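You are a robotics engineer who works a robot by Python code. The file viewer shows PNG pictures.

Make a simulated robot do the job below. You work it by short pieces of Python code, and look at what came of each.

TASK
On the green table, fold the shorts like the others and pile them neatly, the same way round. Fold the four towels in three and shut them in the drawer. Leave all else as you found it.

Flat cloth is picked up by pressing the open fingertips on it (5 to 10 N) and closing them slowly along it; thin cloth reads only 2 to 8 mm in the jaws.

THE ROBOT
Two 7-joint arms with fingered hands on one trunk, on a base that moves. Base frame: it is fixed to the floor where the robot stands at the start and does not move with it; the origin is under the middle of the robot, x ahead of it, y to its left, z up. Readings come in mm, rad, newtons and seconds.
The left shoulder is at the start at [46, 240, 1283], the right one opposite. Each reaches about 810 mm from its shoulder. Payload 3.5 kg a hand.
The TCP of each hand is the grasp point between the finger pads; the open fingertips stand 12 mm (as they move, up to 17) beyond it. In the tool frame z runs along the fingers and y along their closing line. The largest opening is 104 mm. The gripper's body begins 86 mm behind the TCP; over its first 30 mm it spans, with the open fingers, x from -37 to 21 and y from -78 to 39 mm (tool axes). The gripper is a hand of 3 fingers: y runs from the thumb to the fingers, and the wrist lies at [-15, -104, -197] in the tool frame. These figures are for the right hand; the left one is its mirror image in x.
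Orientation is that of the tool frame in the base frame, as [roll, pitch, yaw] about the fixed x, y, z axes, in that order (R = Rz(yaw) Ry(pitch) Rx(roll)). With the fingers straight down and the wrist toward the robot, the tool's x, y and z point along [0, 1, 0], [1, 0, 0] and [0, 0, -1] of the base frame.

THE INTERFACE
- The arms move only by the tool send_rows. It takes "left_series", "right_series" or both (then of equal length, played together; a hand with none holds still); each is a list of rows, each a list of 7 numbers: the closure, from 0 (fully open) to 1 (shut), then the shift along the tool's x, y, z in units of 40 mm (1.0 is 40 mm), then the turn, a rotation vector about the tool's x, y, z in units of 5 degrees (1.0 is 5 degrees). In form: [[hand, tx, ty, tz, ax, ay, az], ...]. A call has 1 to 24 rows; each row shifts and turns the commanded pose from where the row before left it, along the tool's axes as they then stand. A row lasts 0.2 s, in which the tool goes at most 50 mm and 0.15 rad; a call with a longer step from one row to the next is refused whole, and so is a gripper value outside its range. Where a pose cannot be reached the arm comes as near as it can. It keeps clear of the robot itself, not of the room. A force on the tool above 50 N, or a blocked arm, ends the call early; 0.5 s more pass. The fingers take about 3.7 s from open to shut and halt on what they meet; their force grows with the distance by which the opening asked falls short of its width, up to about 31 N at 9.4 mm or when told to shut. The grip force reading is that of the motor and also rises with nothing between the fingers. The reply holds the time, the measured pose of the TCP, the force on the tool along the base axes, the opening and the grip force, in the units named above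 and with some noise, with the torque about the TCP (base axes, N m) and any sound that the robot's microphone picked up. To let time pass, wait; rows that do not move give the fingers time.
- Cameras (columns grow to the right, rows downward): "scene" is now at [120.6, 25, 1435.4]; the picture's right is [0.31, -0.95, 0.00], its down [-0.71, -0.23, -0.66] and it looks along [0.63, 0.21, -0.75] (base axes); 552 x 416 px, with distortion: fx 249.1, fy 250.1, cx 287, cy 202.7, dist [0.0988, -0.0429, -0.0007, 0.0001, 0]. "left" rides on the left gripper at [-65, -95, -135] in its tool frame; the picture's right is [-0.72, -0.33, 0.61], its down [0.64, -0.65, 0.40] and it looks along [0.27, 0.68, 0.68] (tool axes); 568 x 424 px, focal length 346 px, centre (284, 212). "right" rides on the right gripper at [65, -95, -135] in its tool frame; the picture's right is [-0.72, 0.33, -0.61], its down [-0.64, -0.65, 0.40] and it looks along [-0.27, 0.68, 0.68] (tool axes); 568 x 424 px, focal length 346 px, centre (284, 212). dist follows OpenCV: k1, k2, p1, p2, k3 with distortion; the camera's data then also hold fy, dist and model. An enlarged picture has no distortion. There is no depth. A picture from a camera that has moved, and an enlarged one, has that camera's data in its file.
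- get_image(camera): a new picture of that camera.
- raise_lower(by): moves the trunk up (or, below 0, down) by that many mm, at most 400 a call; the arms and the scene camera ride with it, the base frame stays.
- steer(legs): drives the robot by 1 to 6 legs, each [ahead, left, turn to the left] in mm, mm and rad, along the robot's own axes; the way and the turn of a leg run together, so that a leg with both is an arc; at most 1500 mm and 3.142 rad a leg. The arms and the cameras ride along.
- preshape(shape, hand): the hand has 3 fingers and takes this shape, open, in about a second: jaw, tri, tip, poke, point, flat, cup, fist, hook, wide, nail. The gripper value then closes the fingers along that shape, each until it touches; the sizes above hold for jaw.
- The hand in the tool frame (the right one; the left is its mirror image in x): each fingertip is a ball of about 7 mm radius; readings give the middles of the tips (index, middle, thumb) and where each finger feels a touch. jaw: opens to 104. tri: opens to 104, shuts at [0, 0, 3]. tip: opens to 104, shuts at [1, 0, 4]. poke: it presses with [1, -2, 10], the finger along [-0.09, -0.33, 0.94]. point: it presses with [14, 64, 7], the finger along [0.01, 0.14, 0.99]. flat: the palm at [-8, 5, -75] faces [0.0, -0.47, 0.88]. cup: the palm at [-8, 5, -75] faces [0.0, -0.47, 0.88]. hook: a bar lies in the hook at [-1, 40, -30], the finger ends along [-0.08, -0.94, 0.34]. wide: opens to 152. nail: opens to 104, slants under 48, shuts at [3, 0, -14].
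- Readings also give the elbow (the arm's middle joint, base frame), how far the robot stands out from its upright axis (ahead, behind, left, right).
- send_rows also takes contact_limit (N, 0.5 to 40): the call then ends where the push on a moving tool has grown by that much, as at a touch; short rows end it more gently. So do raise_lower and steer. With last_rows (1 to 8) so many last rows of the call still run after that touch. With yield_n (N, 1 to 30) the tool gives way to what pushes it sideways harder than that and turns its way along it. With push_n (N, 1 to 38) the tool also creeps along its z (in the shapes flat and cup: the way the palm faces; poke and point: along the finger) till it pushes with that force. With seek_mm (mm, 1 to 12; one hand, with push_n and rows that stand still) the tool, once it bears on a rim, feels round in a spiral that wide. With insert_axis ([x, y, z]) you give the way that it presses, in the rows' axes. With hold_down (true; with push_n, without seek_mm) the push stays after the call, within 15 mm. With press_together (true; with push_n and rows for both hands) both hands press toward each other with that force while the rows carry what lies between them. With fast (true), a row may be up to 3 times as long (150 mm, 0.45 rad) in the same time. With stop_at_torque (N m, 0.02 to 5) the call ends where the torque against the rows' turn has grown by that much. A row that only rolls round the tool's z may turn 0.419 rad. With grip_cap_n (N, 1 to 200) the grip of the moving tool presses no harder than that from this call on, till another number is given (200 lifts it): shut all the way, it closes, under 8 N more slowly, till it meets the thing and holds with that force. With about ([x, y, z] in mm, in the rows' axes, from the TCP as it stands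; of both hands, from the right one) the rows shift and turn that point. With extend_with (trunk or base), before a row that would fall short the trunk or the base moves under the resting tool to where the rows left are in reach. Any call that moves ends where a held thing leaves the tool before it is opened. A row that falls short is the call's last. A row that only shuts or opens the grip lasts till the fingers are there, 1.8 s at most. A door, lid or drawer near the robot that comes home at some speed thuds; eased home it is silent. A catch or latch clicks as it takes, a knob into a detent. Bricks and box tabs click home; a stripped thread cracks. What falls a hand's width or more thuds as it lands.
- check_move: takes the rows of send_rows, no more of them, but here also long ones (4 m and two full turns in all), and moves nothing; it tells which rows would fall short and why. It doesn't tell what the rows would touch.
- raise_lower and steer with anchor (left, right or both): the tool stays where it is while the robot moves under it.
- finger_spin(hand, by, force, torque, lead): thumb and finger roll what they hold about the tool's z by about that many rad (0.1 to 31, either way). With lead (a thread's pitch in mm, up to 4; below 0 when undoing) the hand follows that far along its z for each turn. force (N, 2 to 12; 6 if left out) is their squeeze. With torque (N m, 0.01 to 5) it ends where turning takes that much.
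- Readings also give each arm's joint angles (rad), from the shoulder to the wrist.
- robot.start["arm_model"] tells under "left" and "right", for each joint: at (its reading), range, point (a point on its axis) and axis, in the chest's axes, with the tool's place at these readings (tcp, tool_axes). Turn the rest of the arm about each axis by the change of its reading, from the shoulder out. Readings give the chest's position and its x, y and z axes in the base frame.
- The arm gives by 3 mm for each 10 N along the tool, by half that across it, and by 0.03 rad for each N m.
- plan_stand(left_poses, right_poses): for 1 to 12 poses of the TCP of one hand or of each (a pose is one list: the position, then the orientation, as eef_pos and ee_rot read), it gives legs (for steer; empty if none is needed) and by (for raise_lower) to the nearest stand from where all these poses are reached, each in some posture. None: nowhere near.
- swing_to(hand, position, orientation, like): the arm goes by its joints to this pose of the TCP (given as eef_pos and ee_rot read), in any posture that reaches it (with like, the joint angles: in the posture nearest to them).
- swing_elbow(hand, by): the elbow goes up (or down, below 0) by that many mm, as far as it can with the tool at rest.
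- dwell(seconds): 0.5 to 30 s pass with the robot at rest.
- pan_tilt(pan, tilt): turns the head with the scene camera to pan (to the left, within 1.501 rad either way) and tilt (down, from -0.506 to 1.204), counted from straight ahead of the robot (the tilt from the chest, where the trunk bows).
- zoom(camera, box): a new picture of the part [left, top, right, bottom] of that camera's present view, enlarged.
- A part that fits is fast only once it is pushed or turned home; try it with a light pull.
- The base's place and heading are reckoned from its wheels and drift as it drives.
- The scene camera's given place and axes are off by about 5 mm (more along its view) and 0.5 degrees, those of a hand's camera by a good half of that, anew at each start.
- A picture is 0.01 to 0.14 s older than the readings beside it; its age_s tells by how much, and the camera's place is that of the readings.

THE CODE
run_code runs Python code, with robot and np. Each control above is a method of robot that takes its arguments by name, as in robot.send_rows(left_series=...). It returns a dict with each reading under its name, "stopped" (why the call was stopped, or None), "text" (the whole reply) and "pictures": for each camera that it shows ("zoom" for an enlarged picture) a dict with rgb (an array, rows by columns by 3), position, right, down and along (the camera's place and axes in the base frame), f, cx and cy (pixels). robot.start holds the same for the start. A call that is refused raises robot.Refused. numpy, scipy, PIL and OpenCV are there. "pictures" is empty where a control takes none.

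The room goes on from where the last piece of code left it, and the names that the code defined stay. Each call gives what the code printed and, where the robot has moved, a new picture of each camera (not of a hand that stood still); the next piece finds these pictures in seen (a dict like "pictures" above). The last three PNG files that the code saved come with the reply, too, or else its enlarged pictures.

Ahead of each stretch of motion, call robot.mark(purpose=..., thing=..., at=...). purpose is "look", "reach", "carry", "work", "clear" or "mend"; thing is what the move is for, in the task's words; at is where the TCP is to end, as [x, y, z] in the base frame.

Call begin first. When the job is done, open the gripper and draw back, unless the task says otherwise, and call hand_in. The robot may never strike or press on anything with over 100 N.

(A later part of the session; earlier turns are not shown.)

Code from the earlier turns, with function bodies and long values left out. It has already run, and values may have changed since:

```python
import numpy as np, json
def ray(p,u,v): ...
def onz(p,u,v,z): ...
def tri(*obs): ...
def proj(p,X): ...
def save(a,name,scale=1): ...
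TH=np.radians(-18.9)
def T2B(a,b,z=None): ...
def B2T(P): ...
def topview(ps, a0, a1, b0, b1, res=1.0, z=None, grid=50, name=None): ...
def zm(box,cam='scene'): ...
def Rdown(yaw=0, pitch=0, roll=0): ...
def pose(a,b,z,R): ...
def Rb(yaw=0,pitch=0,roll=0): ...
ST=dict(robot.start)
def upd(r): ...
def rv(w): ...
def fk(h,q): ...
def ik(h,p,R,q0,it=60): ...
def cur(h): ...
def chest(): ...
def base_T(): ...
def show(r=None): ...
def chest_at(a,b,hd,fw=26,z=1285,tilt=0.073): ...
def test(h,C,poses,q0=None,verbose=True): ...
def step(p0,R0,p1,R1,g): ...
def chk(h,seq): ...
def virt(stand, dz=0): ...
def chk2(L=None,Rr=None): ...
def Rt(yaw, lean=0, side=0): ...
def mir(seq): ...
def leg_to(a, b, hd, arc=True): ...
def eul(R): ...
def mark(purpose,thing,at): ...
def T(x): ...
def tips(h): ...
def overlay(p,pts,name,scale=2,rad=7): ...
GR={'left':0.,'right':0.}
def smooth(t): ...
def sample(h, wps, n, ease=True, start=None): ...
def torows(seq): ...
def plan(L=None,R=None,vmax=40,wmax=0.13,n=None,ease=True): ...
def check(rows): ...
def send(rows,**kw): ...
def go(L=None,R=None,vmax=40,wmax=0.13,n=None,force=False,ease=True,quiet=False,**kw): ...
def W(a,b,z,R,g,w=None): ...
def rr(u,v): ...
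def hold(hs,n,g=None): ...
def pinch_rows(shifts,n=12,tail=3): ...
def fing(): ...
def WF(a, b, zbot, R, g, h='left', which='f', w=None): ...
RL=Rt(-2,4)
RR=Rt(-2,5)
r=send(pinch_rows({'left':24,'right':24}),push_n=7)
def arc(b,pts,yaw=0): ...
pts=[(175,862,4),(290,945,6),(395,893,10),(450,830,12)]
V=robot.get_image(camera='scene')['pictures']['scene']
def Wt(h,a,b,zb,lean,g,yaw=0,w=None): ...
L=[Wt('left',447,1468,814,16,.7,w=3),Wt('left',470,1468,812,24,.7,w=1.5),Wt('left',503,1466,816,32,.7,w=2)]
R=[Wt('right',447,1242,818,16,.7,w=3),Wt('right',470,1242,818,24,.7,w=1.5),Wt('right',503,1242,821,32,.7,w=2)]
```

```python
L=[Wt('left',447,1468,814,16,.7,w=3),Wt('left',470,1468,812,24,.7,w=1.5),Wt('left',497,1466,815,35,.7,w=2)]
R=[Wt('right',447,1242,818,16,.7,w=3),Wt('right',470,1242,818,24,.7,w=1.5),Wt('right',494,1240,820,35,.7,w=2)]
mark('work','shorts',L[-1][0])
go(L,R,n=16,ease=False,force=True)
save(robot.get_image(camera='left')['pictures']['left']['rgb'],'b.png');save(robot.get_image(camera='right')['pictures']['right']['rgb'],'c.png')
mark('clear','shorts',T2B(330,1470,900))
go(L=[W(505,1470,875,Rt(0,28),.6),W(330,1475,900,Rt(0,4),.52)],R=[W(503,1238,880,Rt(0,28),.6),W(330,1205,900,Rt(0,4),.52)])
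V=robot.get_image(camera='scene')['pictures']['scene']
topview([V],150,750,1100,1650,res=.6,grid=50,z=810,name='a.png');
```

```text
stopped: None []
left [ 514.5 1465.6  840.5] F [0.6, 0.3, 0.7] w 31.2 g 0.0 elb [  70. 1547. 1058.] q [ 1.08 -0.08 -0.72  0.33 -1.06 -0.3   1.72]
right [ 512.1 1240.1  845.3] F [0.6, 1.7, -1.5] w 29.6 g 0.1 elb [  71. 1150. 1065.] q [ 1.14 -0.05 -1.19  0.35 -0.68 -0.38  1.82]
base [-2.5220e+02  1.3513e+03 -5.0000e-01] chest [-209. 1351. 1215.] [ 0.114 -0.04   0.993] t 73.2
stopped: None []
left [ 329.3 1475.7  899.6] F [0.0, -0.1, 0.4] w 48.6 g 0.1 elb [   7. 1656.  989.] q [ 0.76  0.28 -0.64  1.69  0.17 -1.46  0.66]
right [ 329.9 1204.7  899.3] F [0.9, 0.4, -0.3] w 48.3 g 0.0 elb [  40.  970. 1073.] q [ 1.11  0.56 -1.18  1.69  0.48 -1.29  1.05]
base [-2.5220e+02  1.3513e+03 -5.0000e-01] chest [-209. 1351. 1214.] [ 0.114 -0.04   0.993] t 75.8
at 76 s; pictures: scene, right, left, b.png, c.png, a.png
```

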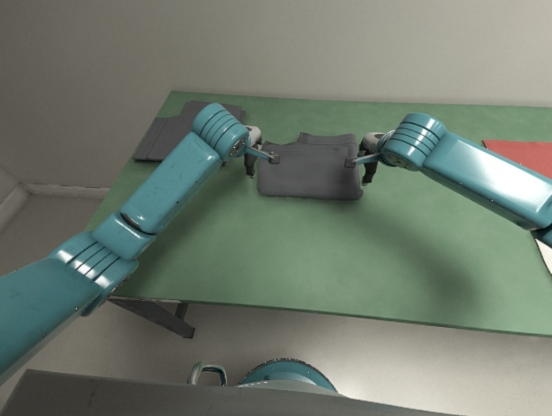

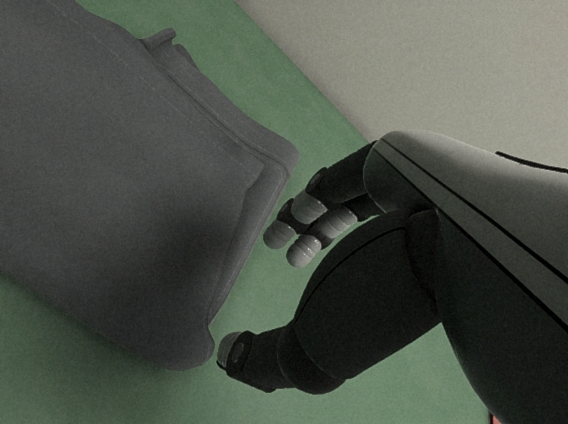

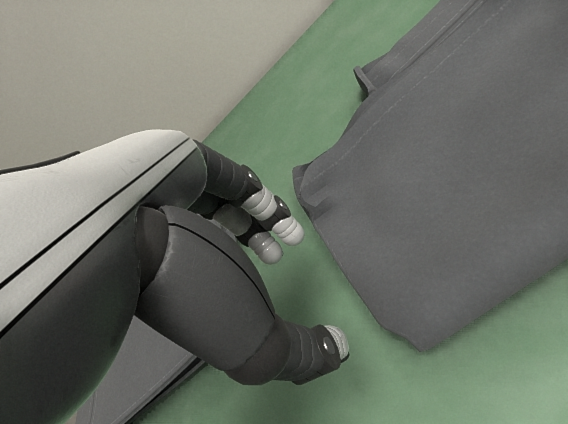

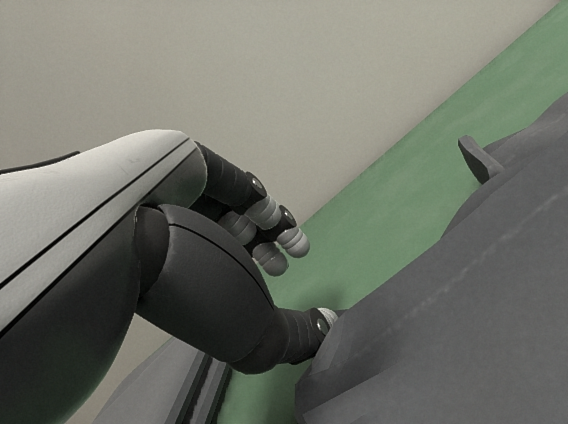

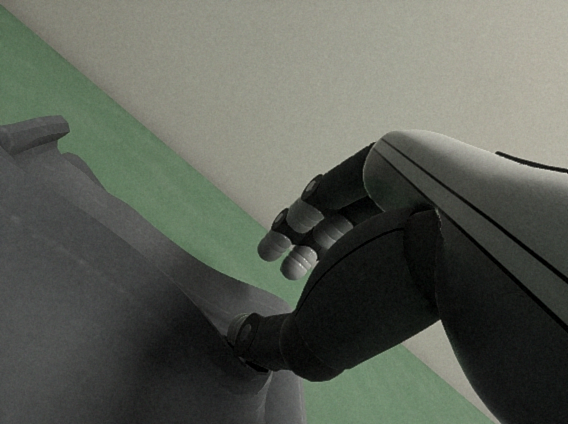

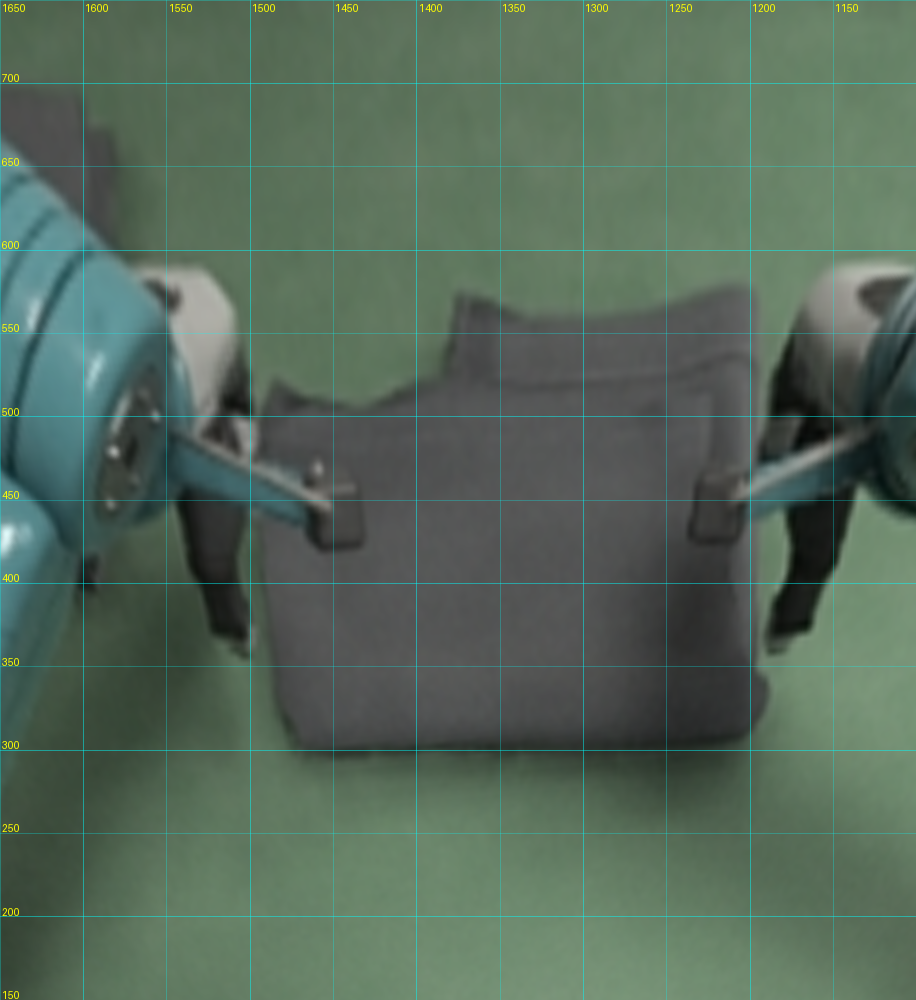

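```python
zL=zm([330,200,568,400],'left');zR=zm([0,230,260,424],'right')
print(B2T(onz(seen['left'],422,351,808)),B2T(onz(seen['left'],567,262,808)),B2T(onz(seen['right'],175,370,812)),B2T(onz(seen['right'],0,278,812)),B2T(onz(seen['right'],214,345,815)))
RL=Rt(0,6);RR=Rt(0,7)
mark('reach','shorts',T2B(326,1445,818))
go(L=[W(326,1448,860,RL,.42),W(325,1447,832,RL,.42)],R=[W(329,1224,865,RR,.42),W(328,1226,838,RR,.42)],vmax=25,quiet=True)
show(send(hold(('left','right'),9),push_n=7));fing()
save(robot.get_image(camera='left')['pictures']['left']['rgb'],'a.png');save(robot.get_image(camera='right')['pictures']['right']['rgb'],'b.png');save(zm([240,120,380,225])['rgb'],'c.png')
```

```text
[ 300.8519327  1460.58773369  808.        ] [ 298.37963353 1370.12396623  808.        ] [ 299.62233393 1199.07343454  812.        ] [ 291.52777908 1303.30273788  812.        ] [ 324.27861818 1184.39650379  815.        ]
stopped: None ['left_touch: [-, -, [-2.9, -43.5, 10.4]]', 'right_touch: [-, -, [2.5, -42.7, 10.6]]']
left [ 327.8 1445.7  815.9] F [-0.6, 1.1, 7.3] w 59.3 g 0.0 elb [ -15. 1632.  966.] q [ 0.66  0.2  -0.72  1.5   0.   -1.21  0.75]
right [ 331.4 1226.2  816.9] F [-1.3, -0.1, 6.9] w 60.0 g 0.0 elb [  29.  997. 1037.] q [ 0.99  0.47 -1.26  1.52  0.27 -1.11  1.16]
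base [-2.5220e+02  1.3513e+03 -5.0000e-01] chest [-210. 1351. 1215.] [ 0.113 -0.039  0.993] t 79.4
left_fingertips: [[-6.6, 37.1, 3.4], [11.3, 37.6, 3.9], [-0.7, -38.8, 2.2]]
left_touch: [-, -, [-2.9, -43.5, 10.4]]
right_fingertips: [[5.4, 36.8, 4.1], [-10.6, 36.8, 3.9], [-0.5, -38.9, 2.5]]
right_touch: [-, -, [2.5, -42.7, 10.6]]
at 79 s; pictures: scene, right, left, a.png, b.png, c.png
```

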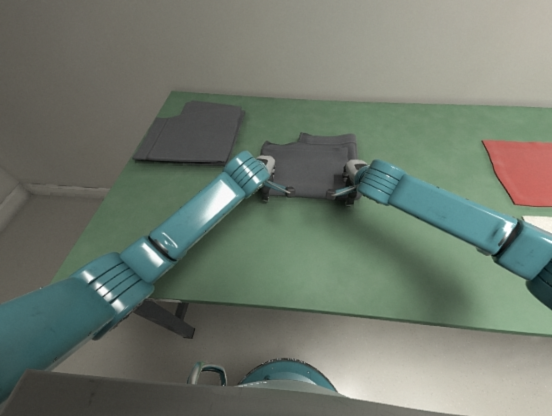

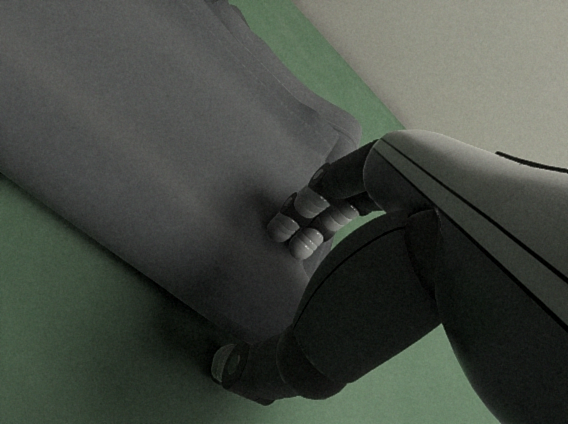

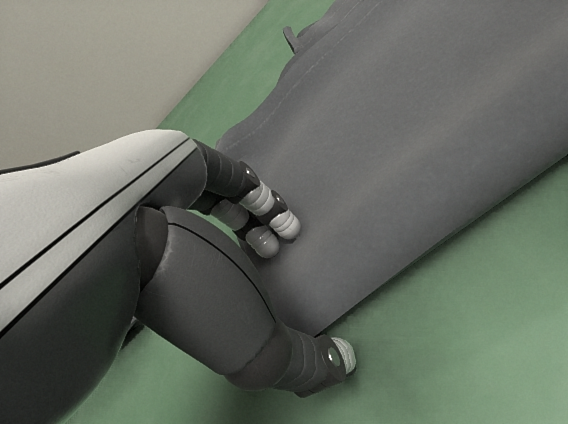

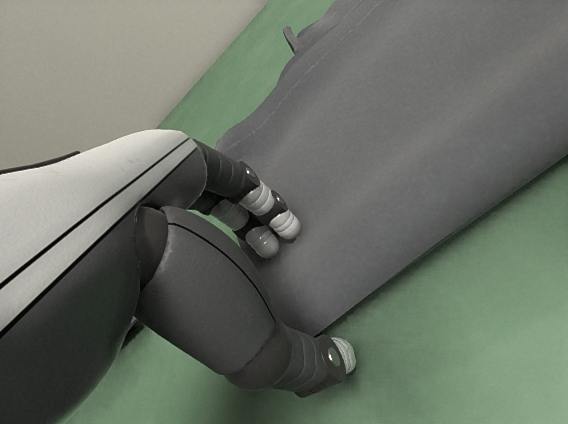

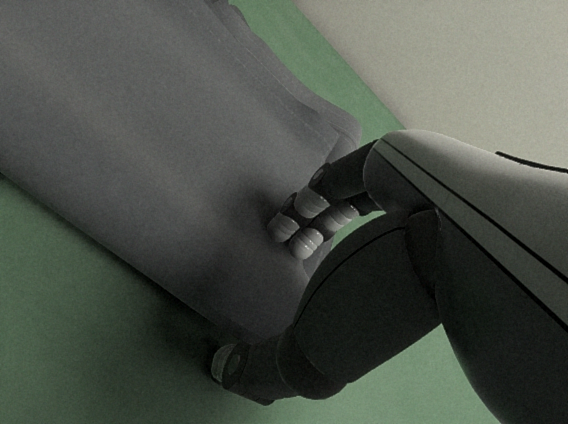

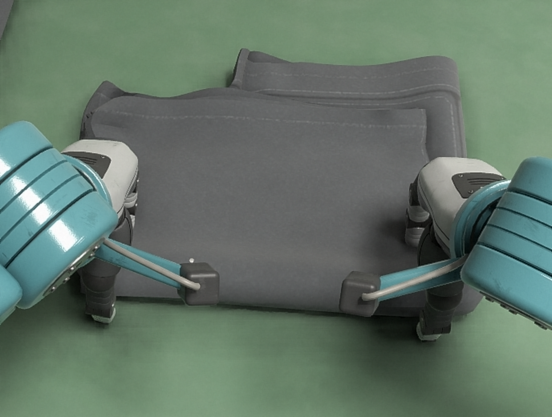

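```python
def half(g): return 8+52*(1-g)
def scoop_rows(h,fixed=+1,dz=8.,n=14,tail=3,gend=0.9,maxlean=20):
    # closes with one side (fixed=+1 fingers, -1 thumb) staying put and the other sliding on the table dz lower
    g0=GR[h];l0=np.arcsin(dz/(2*half(g0)));seq=[(np.zeros(3),np.eye(3),g0)];F=np.array([0,fixed*half(g0),4.])
    for i in range(1,n+1):
        g=g0+(1-g0)*i/n;hh=half(min(g,gend));l=min(np.arcsin(min(dz/(2*hh),1)),np.radians(maxlean))
        R=rv(np.array([-fixed*(l-l0),0,0]));seq.append((F-R@np.array([0,fixed*hh,4.]),R,g))
    return torows(seq)+[[1,0,0,0,0,0,0]]*tail
rows={h:scoop_rows(h) for h in('left','right')}
# sign check: the fingers must lean farther forward
p,R=cur('left')
for r_ in rows['left']: p=p+R@np.array(r_[1:4])*40;R=R@rv(np.array(r_[4:])*np.radians(5))
fw=R[:,2]@np.r_[np.cos(TH),np.sin(TH),0];print(B2T(p),np.degrees(np.arcsin(fw)))
assert fw>0.2
mark('work','shorts',p)
show(send(rows,push_n=7));fing()
save(zm([200,170,400,350],'left')['rgb'],'b.png');save(zm([170,170,370,350],'right')['rgb'],'c.png');save(zm([240,120,380,225])['rgb'],'a.png')
```

```text
[ 352.35603716 1445.79355283  815.72358715] 17.615961114653548
stopped: None []
left [ 352.5 1446.5  818.3] F [0.0, 1.6, 7.8] w 11.0 g 31.2 elb [ -28. 1632.  957.] q [ 0.61  0.2  -0.73  1.48 -0.22 -1.01  0.87]
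right [ 355.3 1229.4  817.6] F [0.2, 3.3, 6.8] w 13.7 g 30.3 elb [  17. 1001. 1020.] q [ 0.91  0.45 -1.25  1.49 -0.04 -0.99  1.3 ]
base [-2.5220e+02  1.3513e+03 -5.0000e-01] chest [-210. 1351. 1215.] [ 0.112 -0.039  0.993] t 83.2
left_fingertips: [[-11.8, 12.0, 4.2], [10.7, 10.8, 2.8], [-4.8, -8.0, -0.6]]
right_fingertips: [[2.6, 13.0, 3.2], [-11.5, 14.4, 2.5], [1.0, -4.8, -1.1]]
at 83 s; pictures: scene, right, left, b.png, c.png, a.png
```

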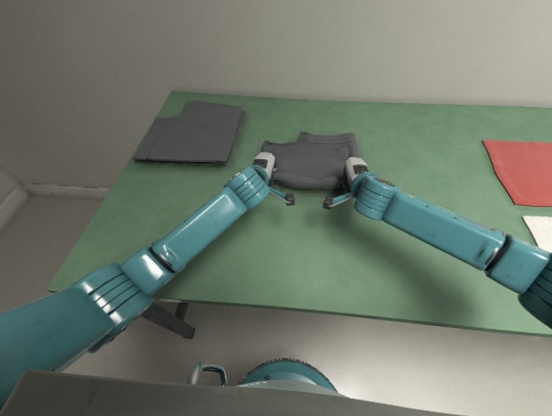

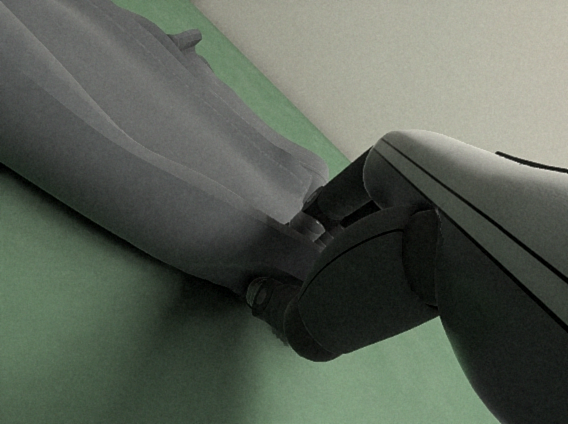

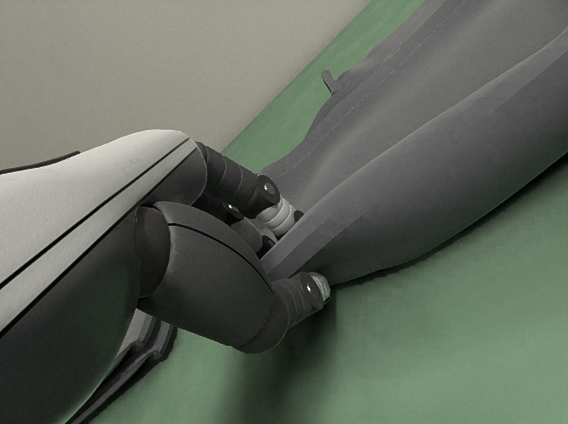

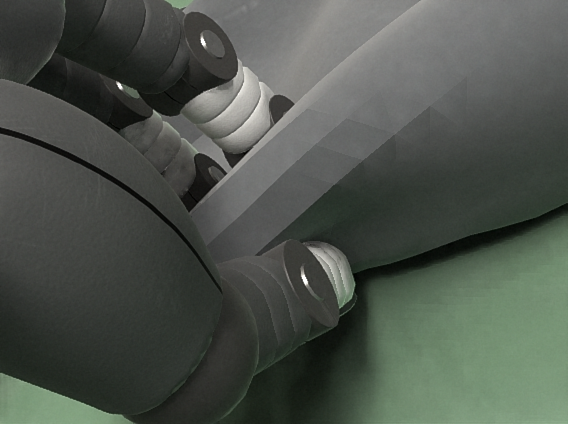

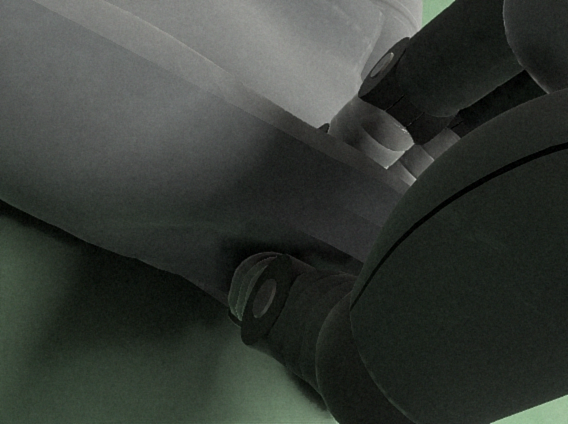

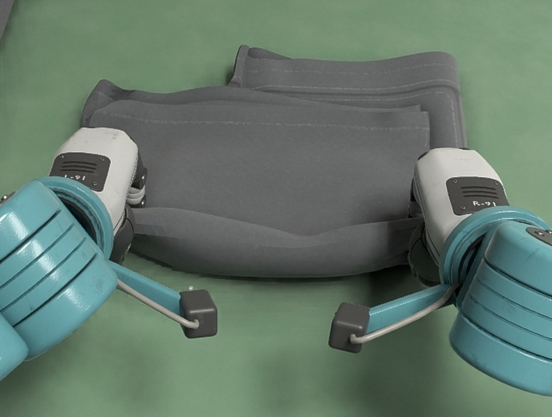

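```python
mark('carry','shorts',T2B(220,1450,1115))
go(L=[W(370,1447,900,Rt(0,15),1),W(345,1448,1040,Rt(0,15),1),W(220,1455,1120,Rt(0,15),1)],R=[W(373,1228,900,Rt(0,15),1),W(347,1228,1040,Rt(0,15),1),W(220,1235,1120,Rt(0,15),1)],vmax=24)
save(zm([180,120,440,316])['rgb'],'a.png',2)
```

```text
stopped: None []
left [ 223.2 1453.  1116.5] F [0.0, -0.2, -0.9] w 6.1 g 31.1 elb [  83. 1709. 1141.] q [ 1.37  0.48 -0.96  2.28  0.62 -2.    1.23]
right [ 223.8 1233.4 1115.8] F [0.9, 0.5, -1.7] w 12.5 g 30.9 elb [  71.  965. 1166.] q [ 1.47  0.58 -1.06  2.28  0.71 -1.91  1.3 ]
base [-2.5220e+02  1.3513e+03 -5.0000e-01] chest [-209. 1351. 1214.] [ 0.114 -0.04   0.993] t 88.0
at 88 s; pictures: scene, right, left, a.png
```

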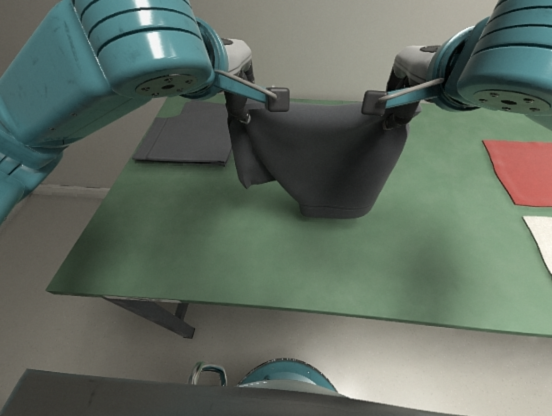

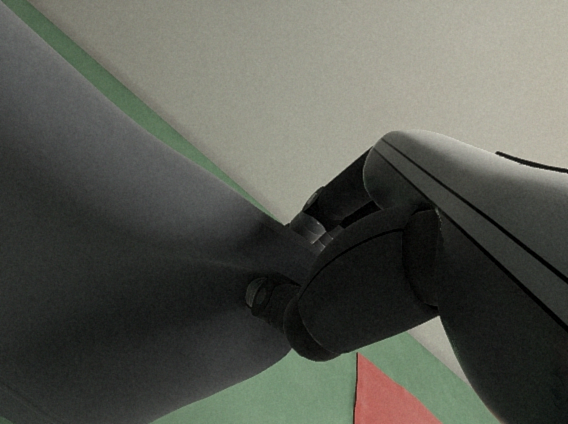

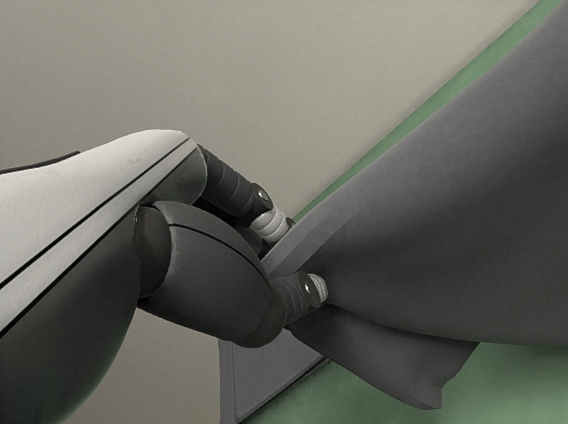

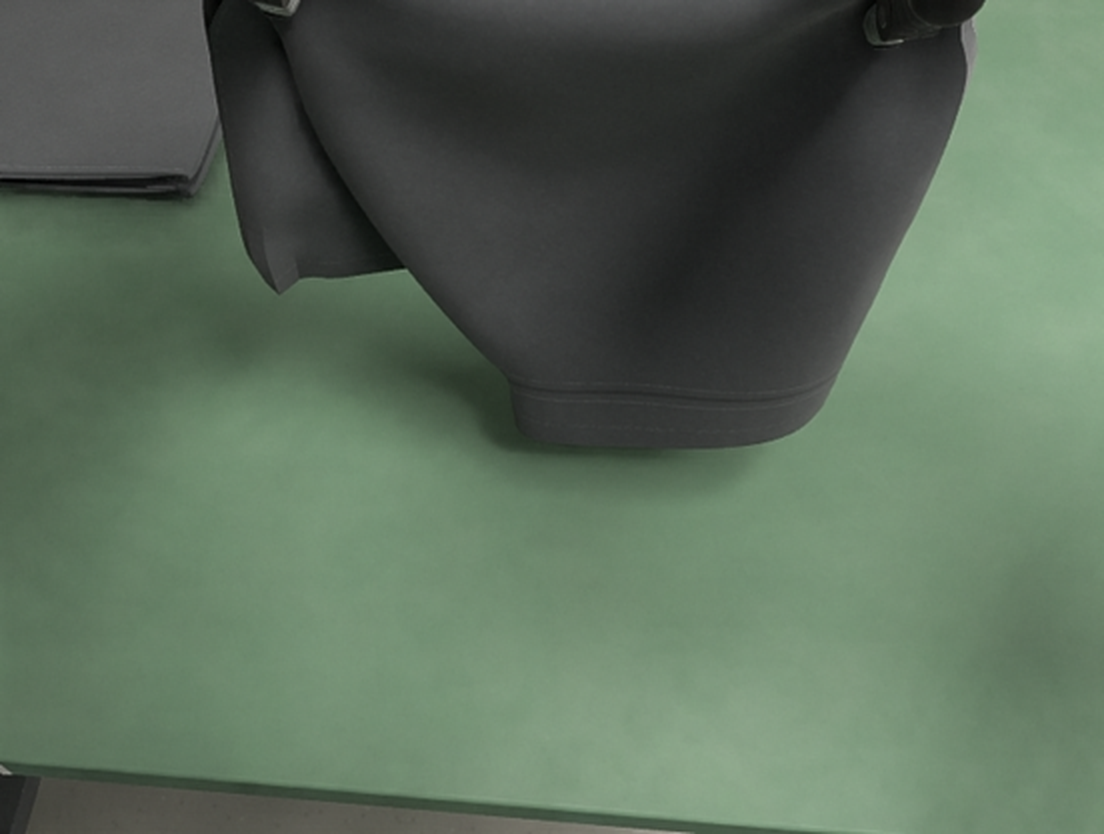

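```python
zH=zm([180,120,440,316])
for z in (830,850,870,890): print(z,B2T(onz(zH,660/2,447/2,z)).round(),B2T(onz(zH,520/2,432/2,z)).round(),B2T(onz(zH,815/2,420/2,z)).round(),B2T(onz(zH,280/2,293/2,z+60)).round())
def legs_to(stands):
    keep=ST['robot x, y, heading'];out=[]
    for a,b,hd in stands:
        out.append(leg_to(a,b,hd));P=T2B(a,b);ST['robot x, y, heading']=[P[0],P[1],TH+np.radians(hd)]
    ST['robot x, y, heading']=keep;return out
mark('carry','shorts',T2B(620,1860,1115))
show(robot.steer(legs=legs_to([(-275,1780,-15),(-255,2000,-35)])))
V={k:robot.get_image(camera=k)['pictures'][k] for k in('scene','left','right')}
topview([V['scene']],-200,800,1300,2300,res=1,grid=50,name='a.png');
```

```text
830 [ 210. 1273.  830.] [ 213. 1352.  830.] [ 236. 1184.  830.] [ 253. 1490.  890.]
850 [ 198. 1276.  850.] [ 200. 1352.  850.] [ 223. 1191.  850.] [ 238. 1484.  910.]
870 [ 186. 1279.  870.] [ 188. 1353.  870.] [ 210. 1197.  870.] [ 222. 1479.  930.]
890 [ 173. 1283.  890.] [ 176. 1353.  890.] [ 197. 1204.  890.] [ 206. 1473.  950.]
stopped: None []
left [ 202.8 1814.  1116.2] F [0.0, 0.0, -0.6] w 4.6 g 31.4 elb [ 234. 2104. 1140.] q [ 1.37  0.49 -0.96  2.28  0.62 -2.    1.22]
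right [  77.7 1633.  1116. ] F [1.2, 0.7, -2.0] w 8.7 g 30.9 elb [-202. 1500. 1166.] q [ 1.47  0.58 -1.06  2.28  0.71 -1.91  1.3 ]
base [-244.8 2002.3  -35.4] chest [-210. 1977. 1215.] [ 0.071 -0.098  0.993] t 95.1
at 96 s; pictures: scene, right, left, a.png
```

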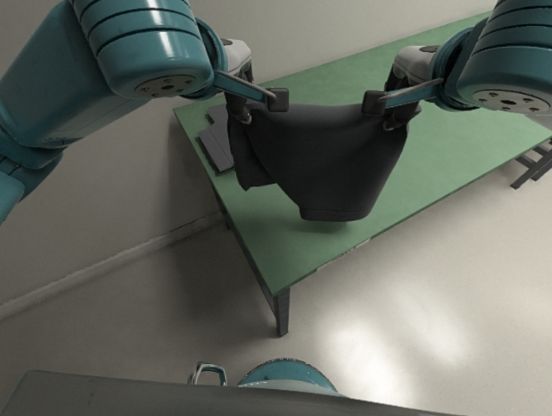

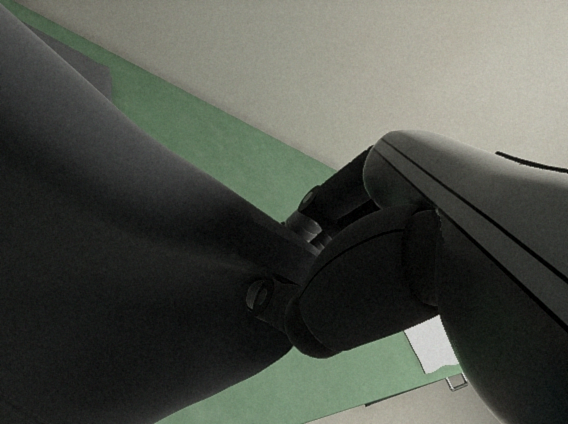

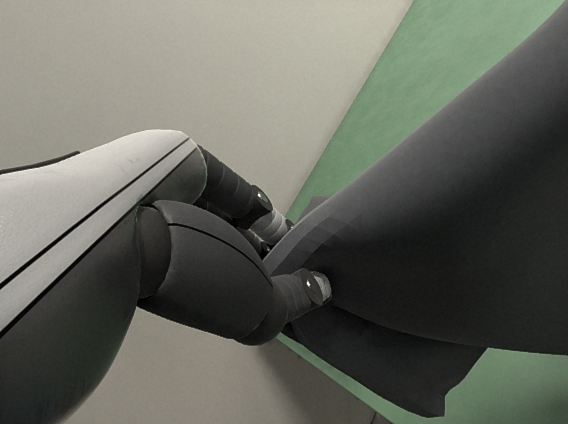

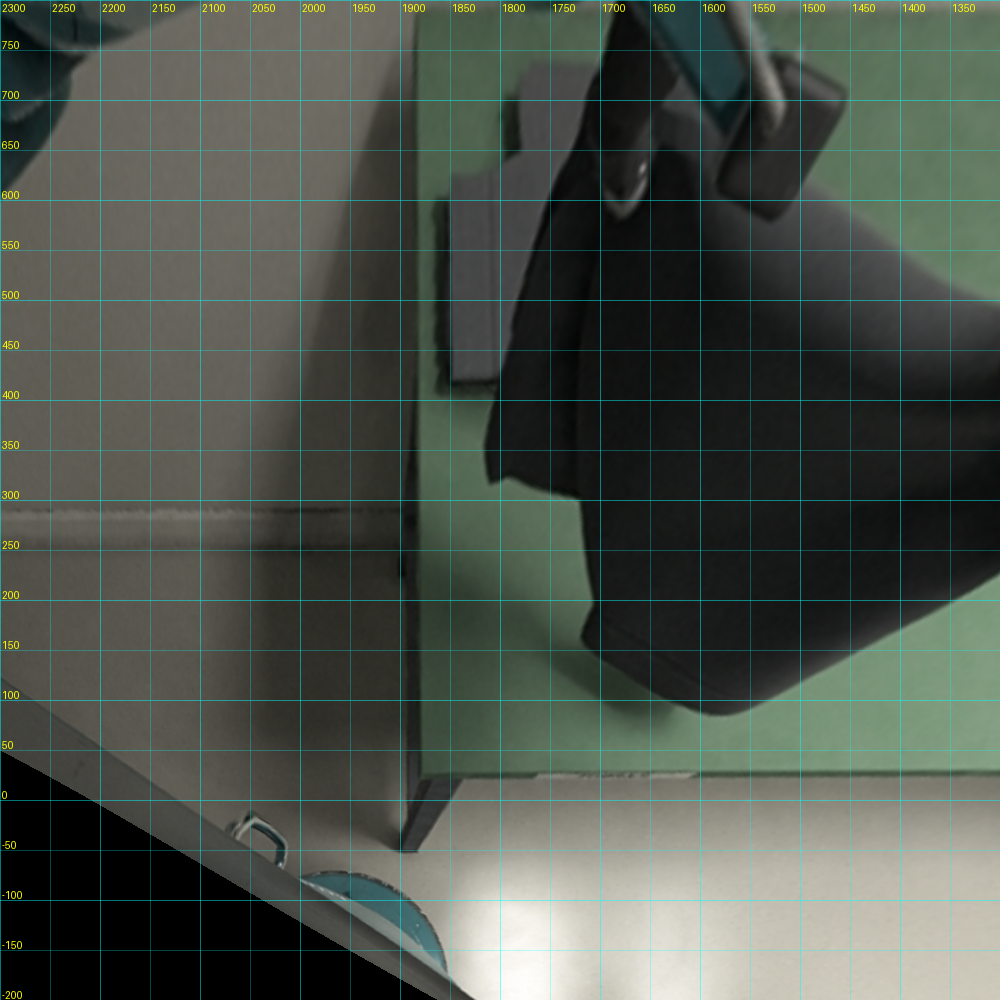

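```python
sc4=V['scene'];print('leg',B2T(onz(sc4,283,336,0)).round(),B2T(onz(sc4,277,335,0)).round(),B2T(onz(sc4,289,335,0)).round())
zc=zm([165,90,285,180]);topview([zc],350,800,1700,1950,res=.5,grid=50,z=826,name='b.png')
show(robot.steer(legs=legs_to([(-25,2172,-50),(315,2215,-70)])))
V={k:robot.get_image(camera=k)['pictures'][k] for k in('scene','left','right')}
topview([V['scene']],-50,900,1300,2200,res=1,grid=50,name='a.png');
```

```text
leg [  51. 1848.    0.] [  69. 1871.    0.] [  41. 1821.    0.]
stopped: stopped in leg 2: the robot was blocked (the scanner: something stands in an arm's way); the commanded pose is now the measured one []
left [ 565.5 1823.2 1115.9] F [-0.7, -0.3, -0.6] w 3.8 g 31.3 elb [ 749. 2051. 1140.] q [ 1.37  0.49 -0.96  2.28  0.62 -2.    1.22]
right [ 362.6 1738.5 1115.9] F [0.8, 0.3, -1.8] w 8.7 g 31.1 elb [  56. 1778. 1166.] q [ 1.47  0.57 -1.06  2.28  0.71 -1.91  1.3 ]
base [ 289.2 2224.1  -68. ] chest [ 306. 2184. 1215.] [ 0.006 -0.12   0.993] t 105.5
at 105 s; pictures: scene, right, left, b.png, a.png
```

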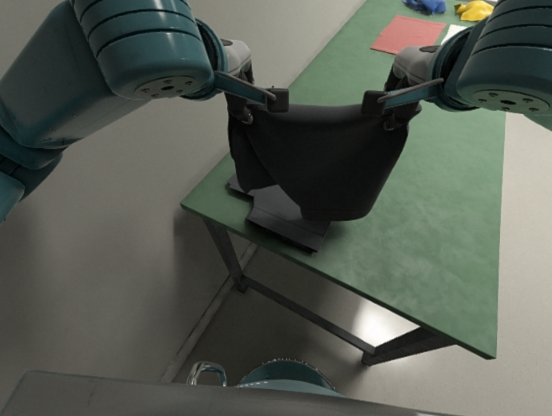

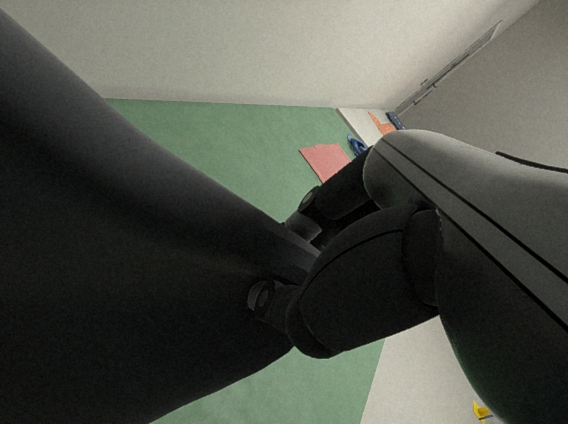

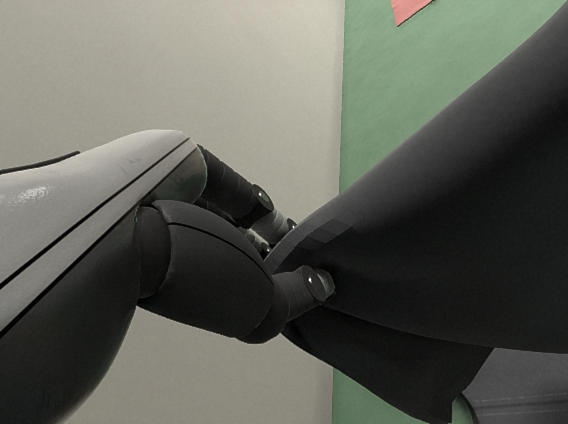

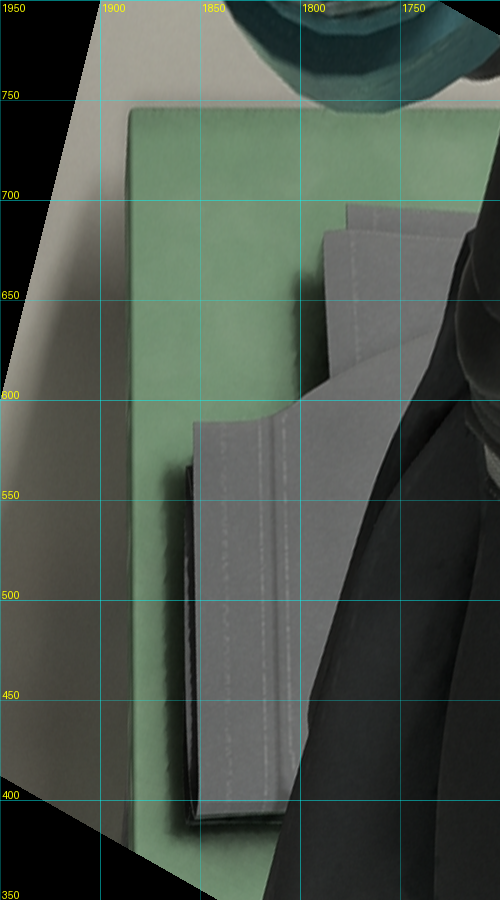

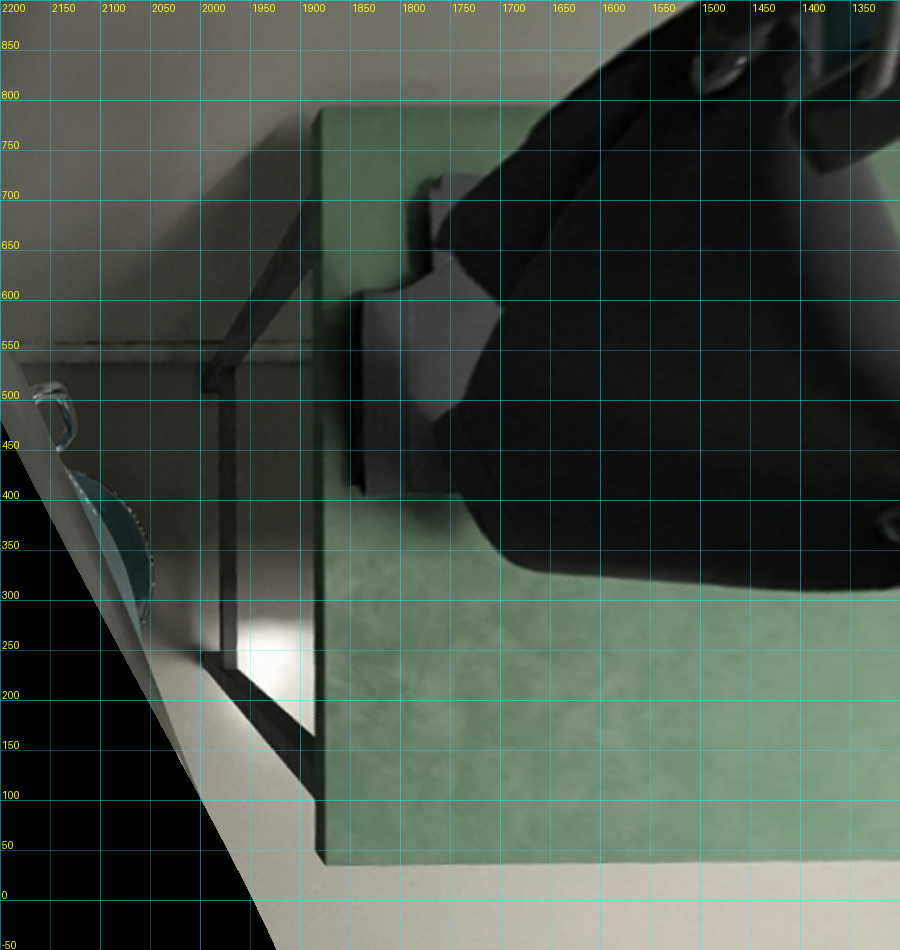

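```python
zc=zm([205,150,365,270]);save(zc['rgb'],'a.png',2)
topview([zc],350,800,1650,1950,res=.5,grid=50,z=826,name='b.png')
print('wall foot',B2T(onz(V['scene'],190,350,0)).round(),B2T(onz(V['scene'],180,345,90)).round(),B2T(onz(V['scene'],215,298,0)).round())
def elbow_amax(stand,a,b,z,R):
    C=chest_at(*stand,fw=43,z=1215,tilt=.12);sh=B2T(C[0]+C[1]@[20,240.5,0]);wr=B2T(T2B(a,b,z)+R@[15,-104.4,-197.3])
    d=np.linalg.norm(wr-sh);u=(wr-sh)/d;x=(303**2-280**2+d*d)/(2*d);r=np.sqrt(max(303**2-x*x,0))
    return round(sh[0]+x*u[0]+r*np.sqrt(1-u[0]**2)),round(d)
for S3 in ((205,2185,-60),(180,2180,-58),(230,2200,-65)):
    v=virt(S3);path=[(1865,1110,10),(1845,1075,10),(1750,965,12),(1640,850,18),(1580,855,25)]
    print(S3,[elbow_amax(S3,657,b,z,Rt(-90,0,-l)) for b,z,l in path])
    print(chk2([v(657,b,z,Rt(-90,0,-l)) for b,z,l in path],[v(440,b,z,Rt(-90,0,-l)) for b,z,l in path])[:600])
```

```text
wall foot [ 811. 2176.    0.] [ 831. 2176.   90.] [ 851. 1944.    0.]
(205, 2185, -60) [(748, 345), (748, 354), (733, 431), (657, 546), (563, 587)]
left hand would fall short: row 5 (row 5: the arm is stretched; short by 5.0 mm and 0.017 rad; the last pose is in reach with the trunk moved by -100.0 mm; with extend_with the robot looks for a place from which the rows are in reach)
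(180, 2180, -58) [(720, 366), (720, 375), (706, 448), (622, 560), (549, 601)]
left hand would fall short: row 5 (row 5: the arm is stretched; short by 24.0 mm and 0.052 rad; the last pose is in reach with the trunk moved by -100.0 mm; with extend_with the robot looks for a place from which the rows are in reach)
(230, 2200, -65) [(777, 321), (777, 331), (762, 410), (692, 529), (633, 571)]
every row is in reach
at 105 s; pictures: scene, a.png, b.png
```

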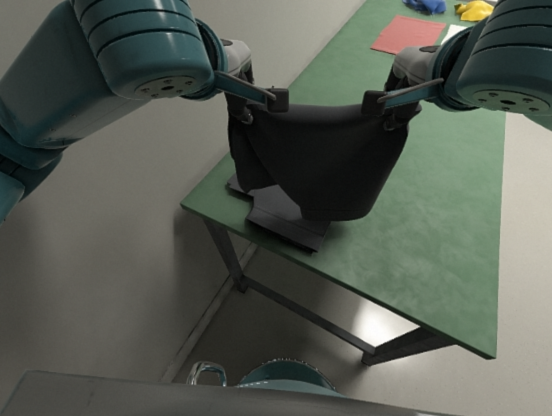

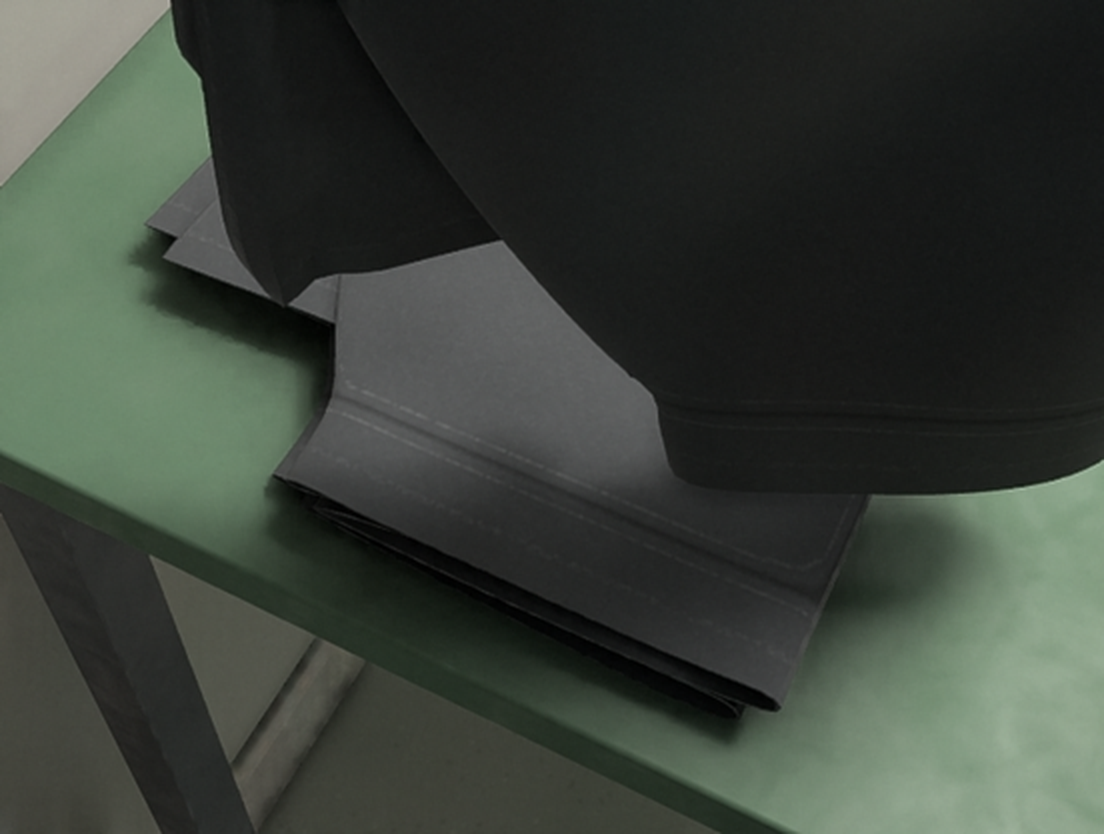

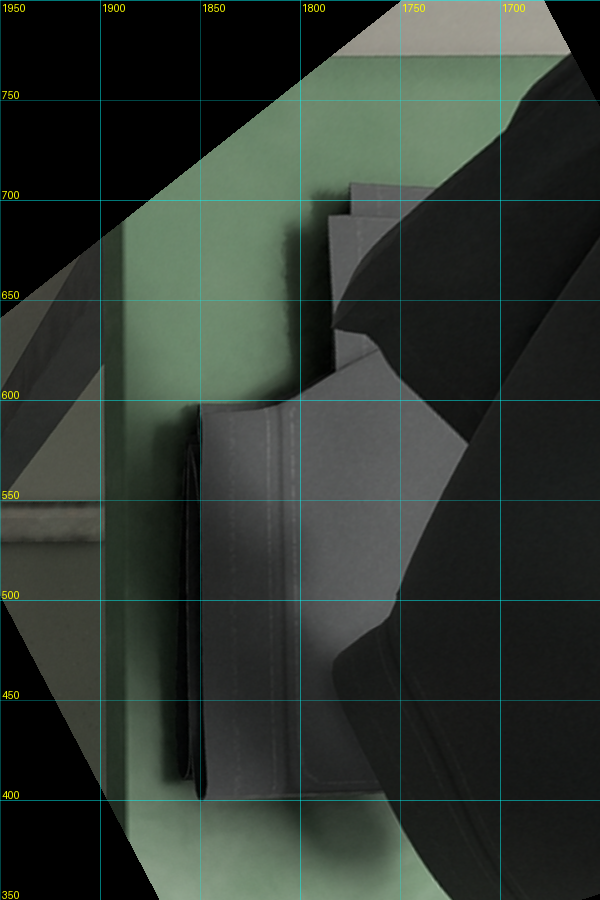

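```python
mark('carry','shorts',T2B(652,1852,1108))
show(robot.steer(legs=[leg_to(195,2172,-59)]))
Rl=Rt(-90,0,-10)
go(L=[W(652,1850,1108,Rl,1)],R=[W(433,1848,1108,Rl,1)],vmax=18)
zc=zm([110,120,370,316]);save(zc['rgb'],'a.png',2)
topview([zc],300,800,1600,2000,res=.5,grid=50,z=826,name='b.png');
```

```text
stopped: None []
left [ 530.5 1819.2 1115.9] F [-0.2, -0.4, -1.0] w 3.8 g 31.2 elb [ 677. 2074. 1140.] q [ 1.37  0.49 -0.96  2.28  0.62 -2.    1.22]
right [ 343.4 1703.9 1115.7] F [0.5, 0.1, -2.3] w 8.7 g 31.2 elb [  36. 1695. 1166.] q [ 1.47  0.57 -1.06  2.28  0.71 -1.91  1.3 ]
base [ 195.2 2173.9  -59.3] chest [ 218. 2135. 1214.] [ 0.025 -0.118  0.993] t 107.0
stopped: None []
left [ 652.5 1851.1 1108.2] F [-0.9, 0.6, -1.2] w 3.4 g 31.0 elb [ 730. 2226. 1149.] q [ 1.2   1.01 -0.7   2.05  1.25 -1.3   0.34]
right [ 432.4 1848.5 1107.5] F [0.7, -1.0, -1.7] w 8.7 g 31.0 elb [ 218. 1797. 1335.] q [ 2.13 -0.13 -1.65  1.82  1.42 -1.97  2.37]
base [ 194.7 2173.8  -59.3] chest [ 218. 2135. 1215.] [ 0.025 -0.118  0.993] t 110.1
at 110 s; pictures: scene, right, left, a.png, b.png
```

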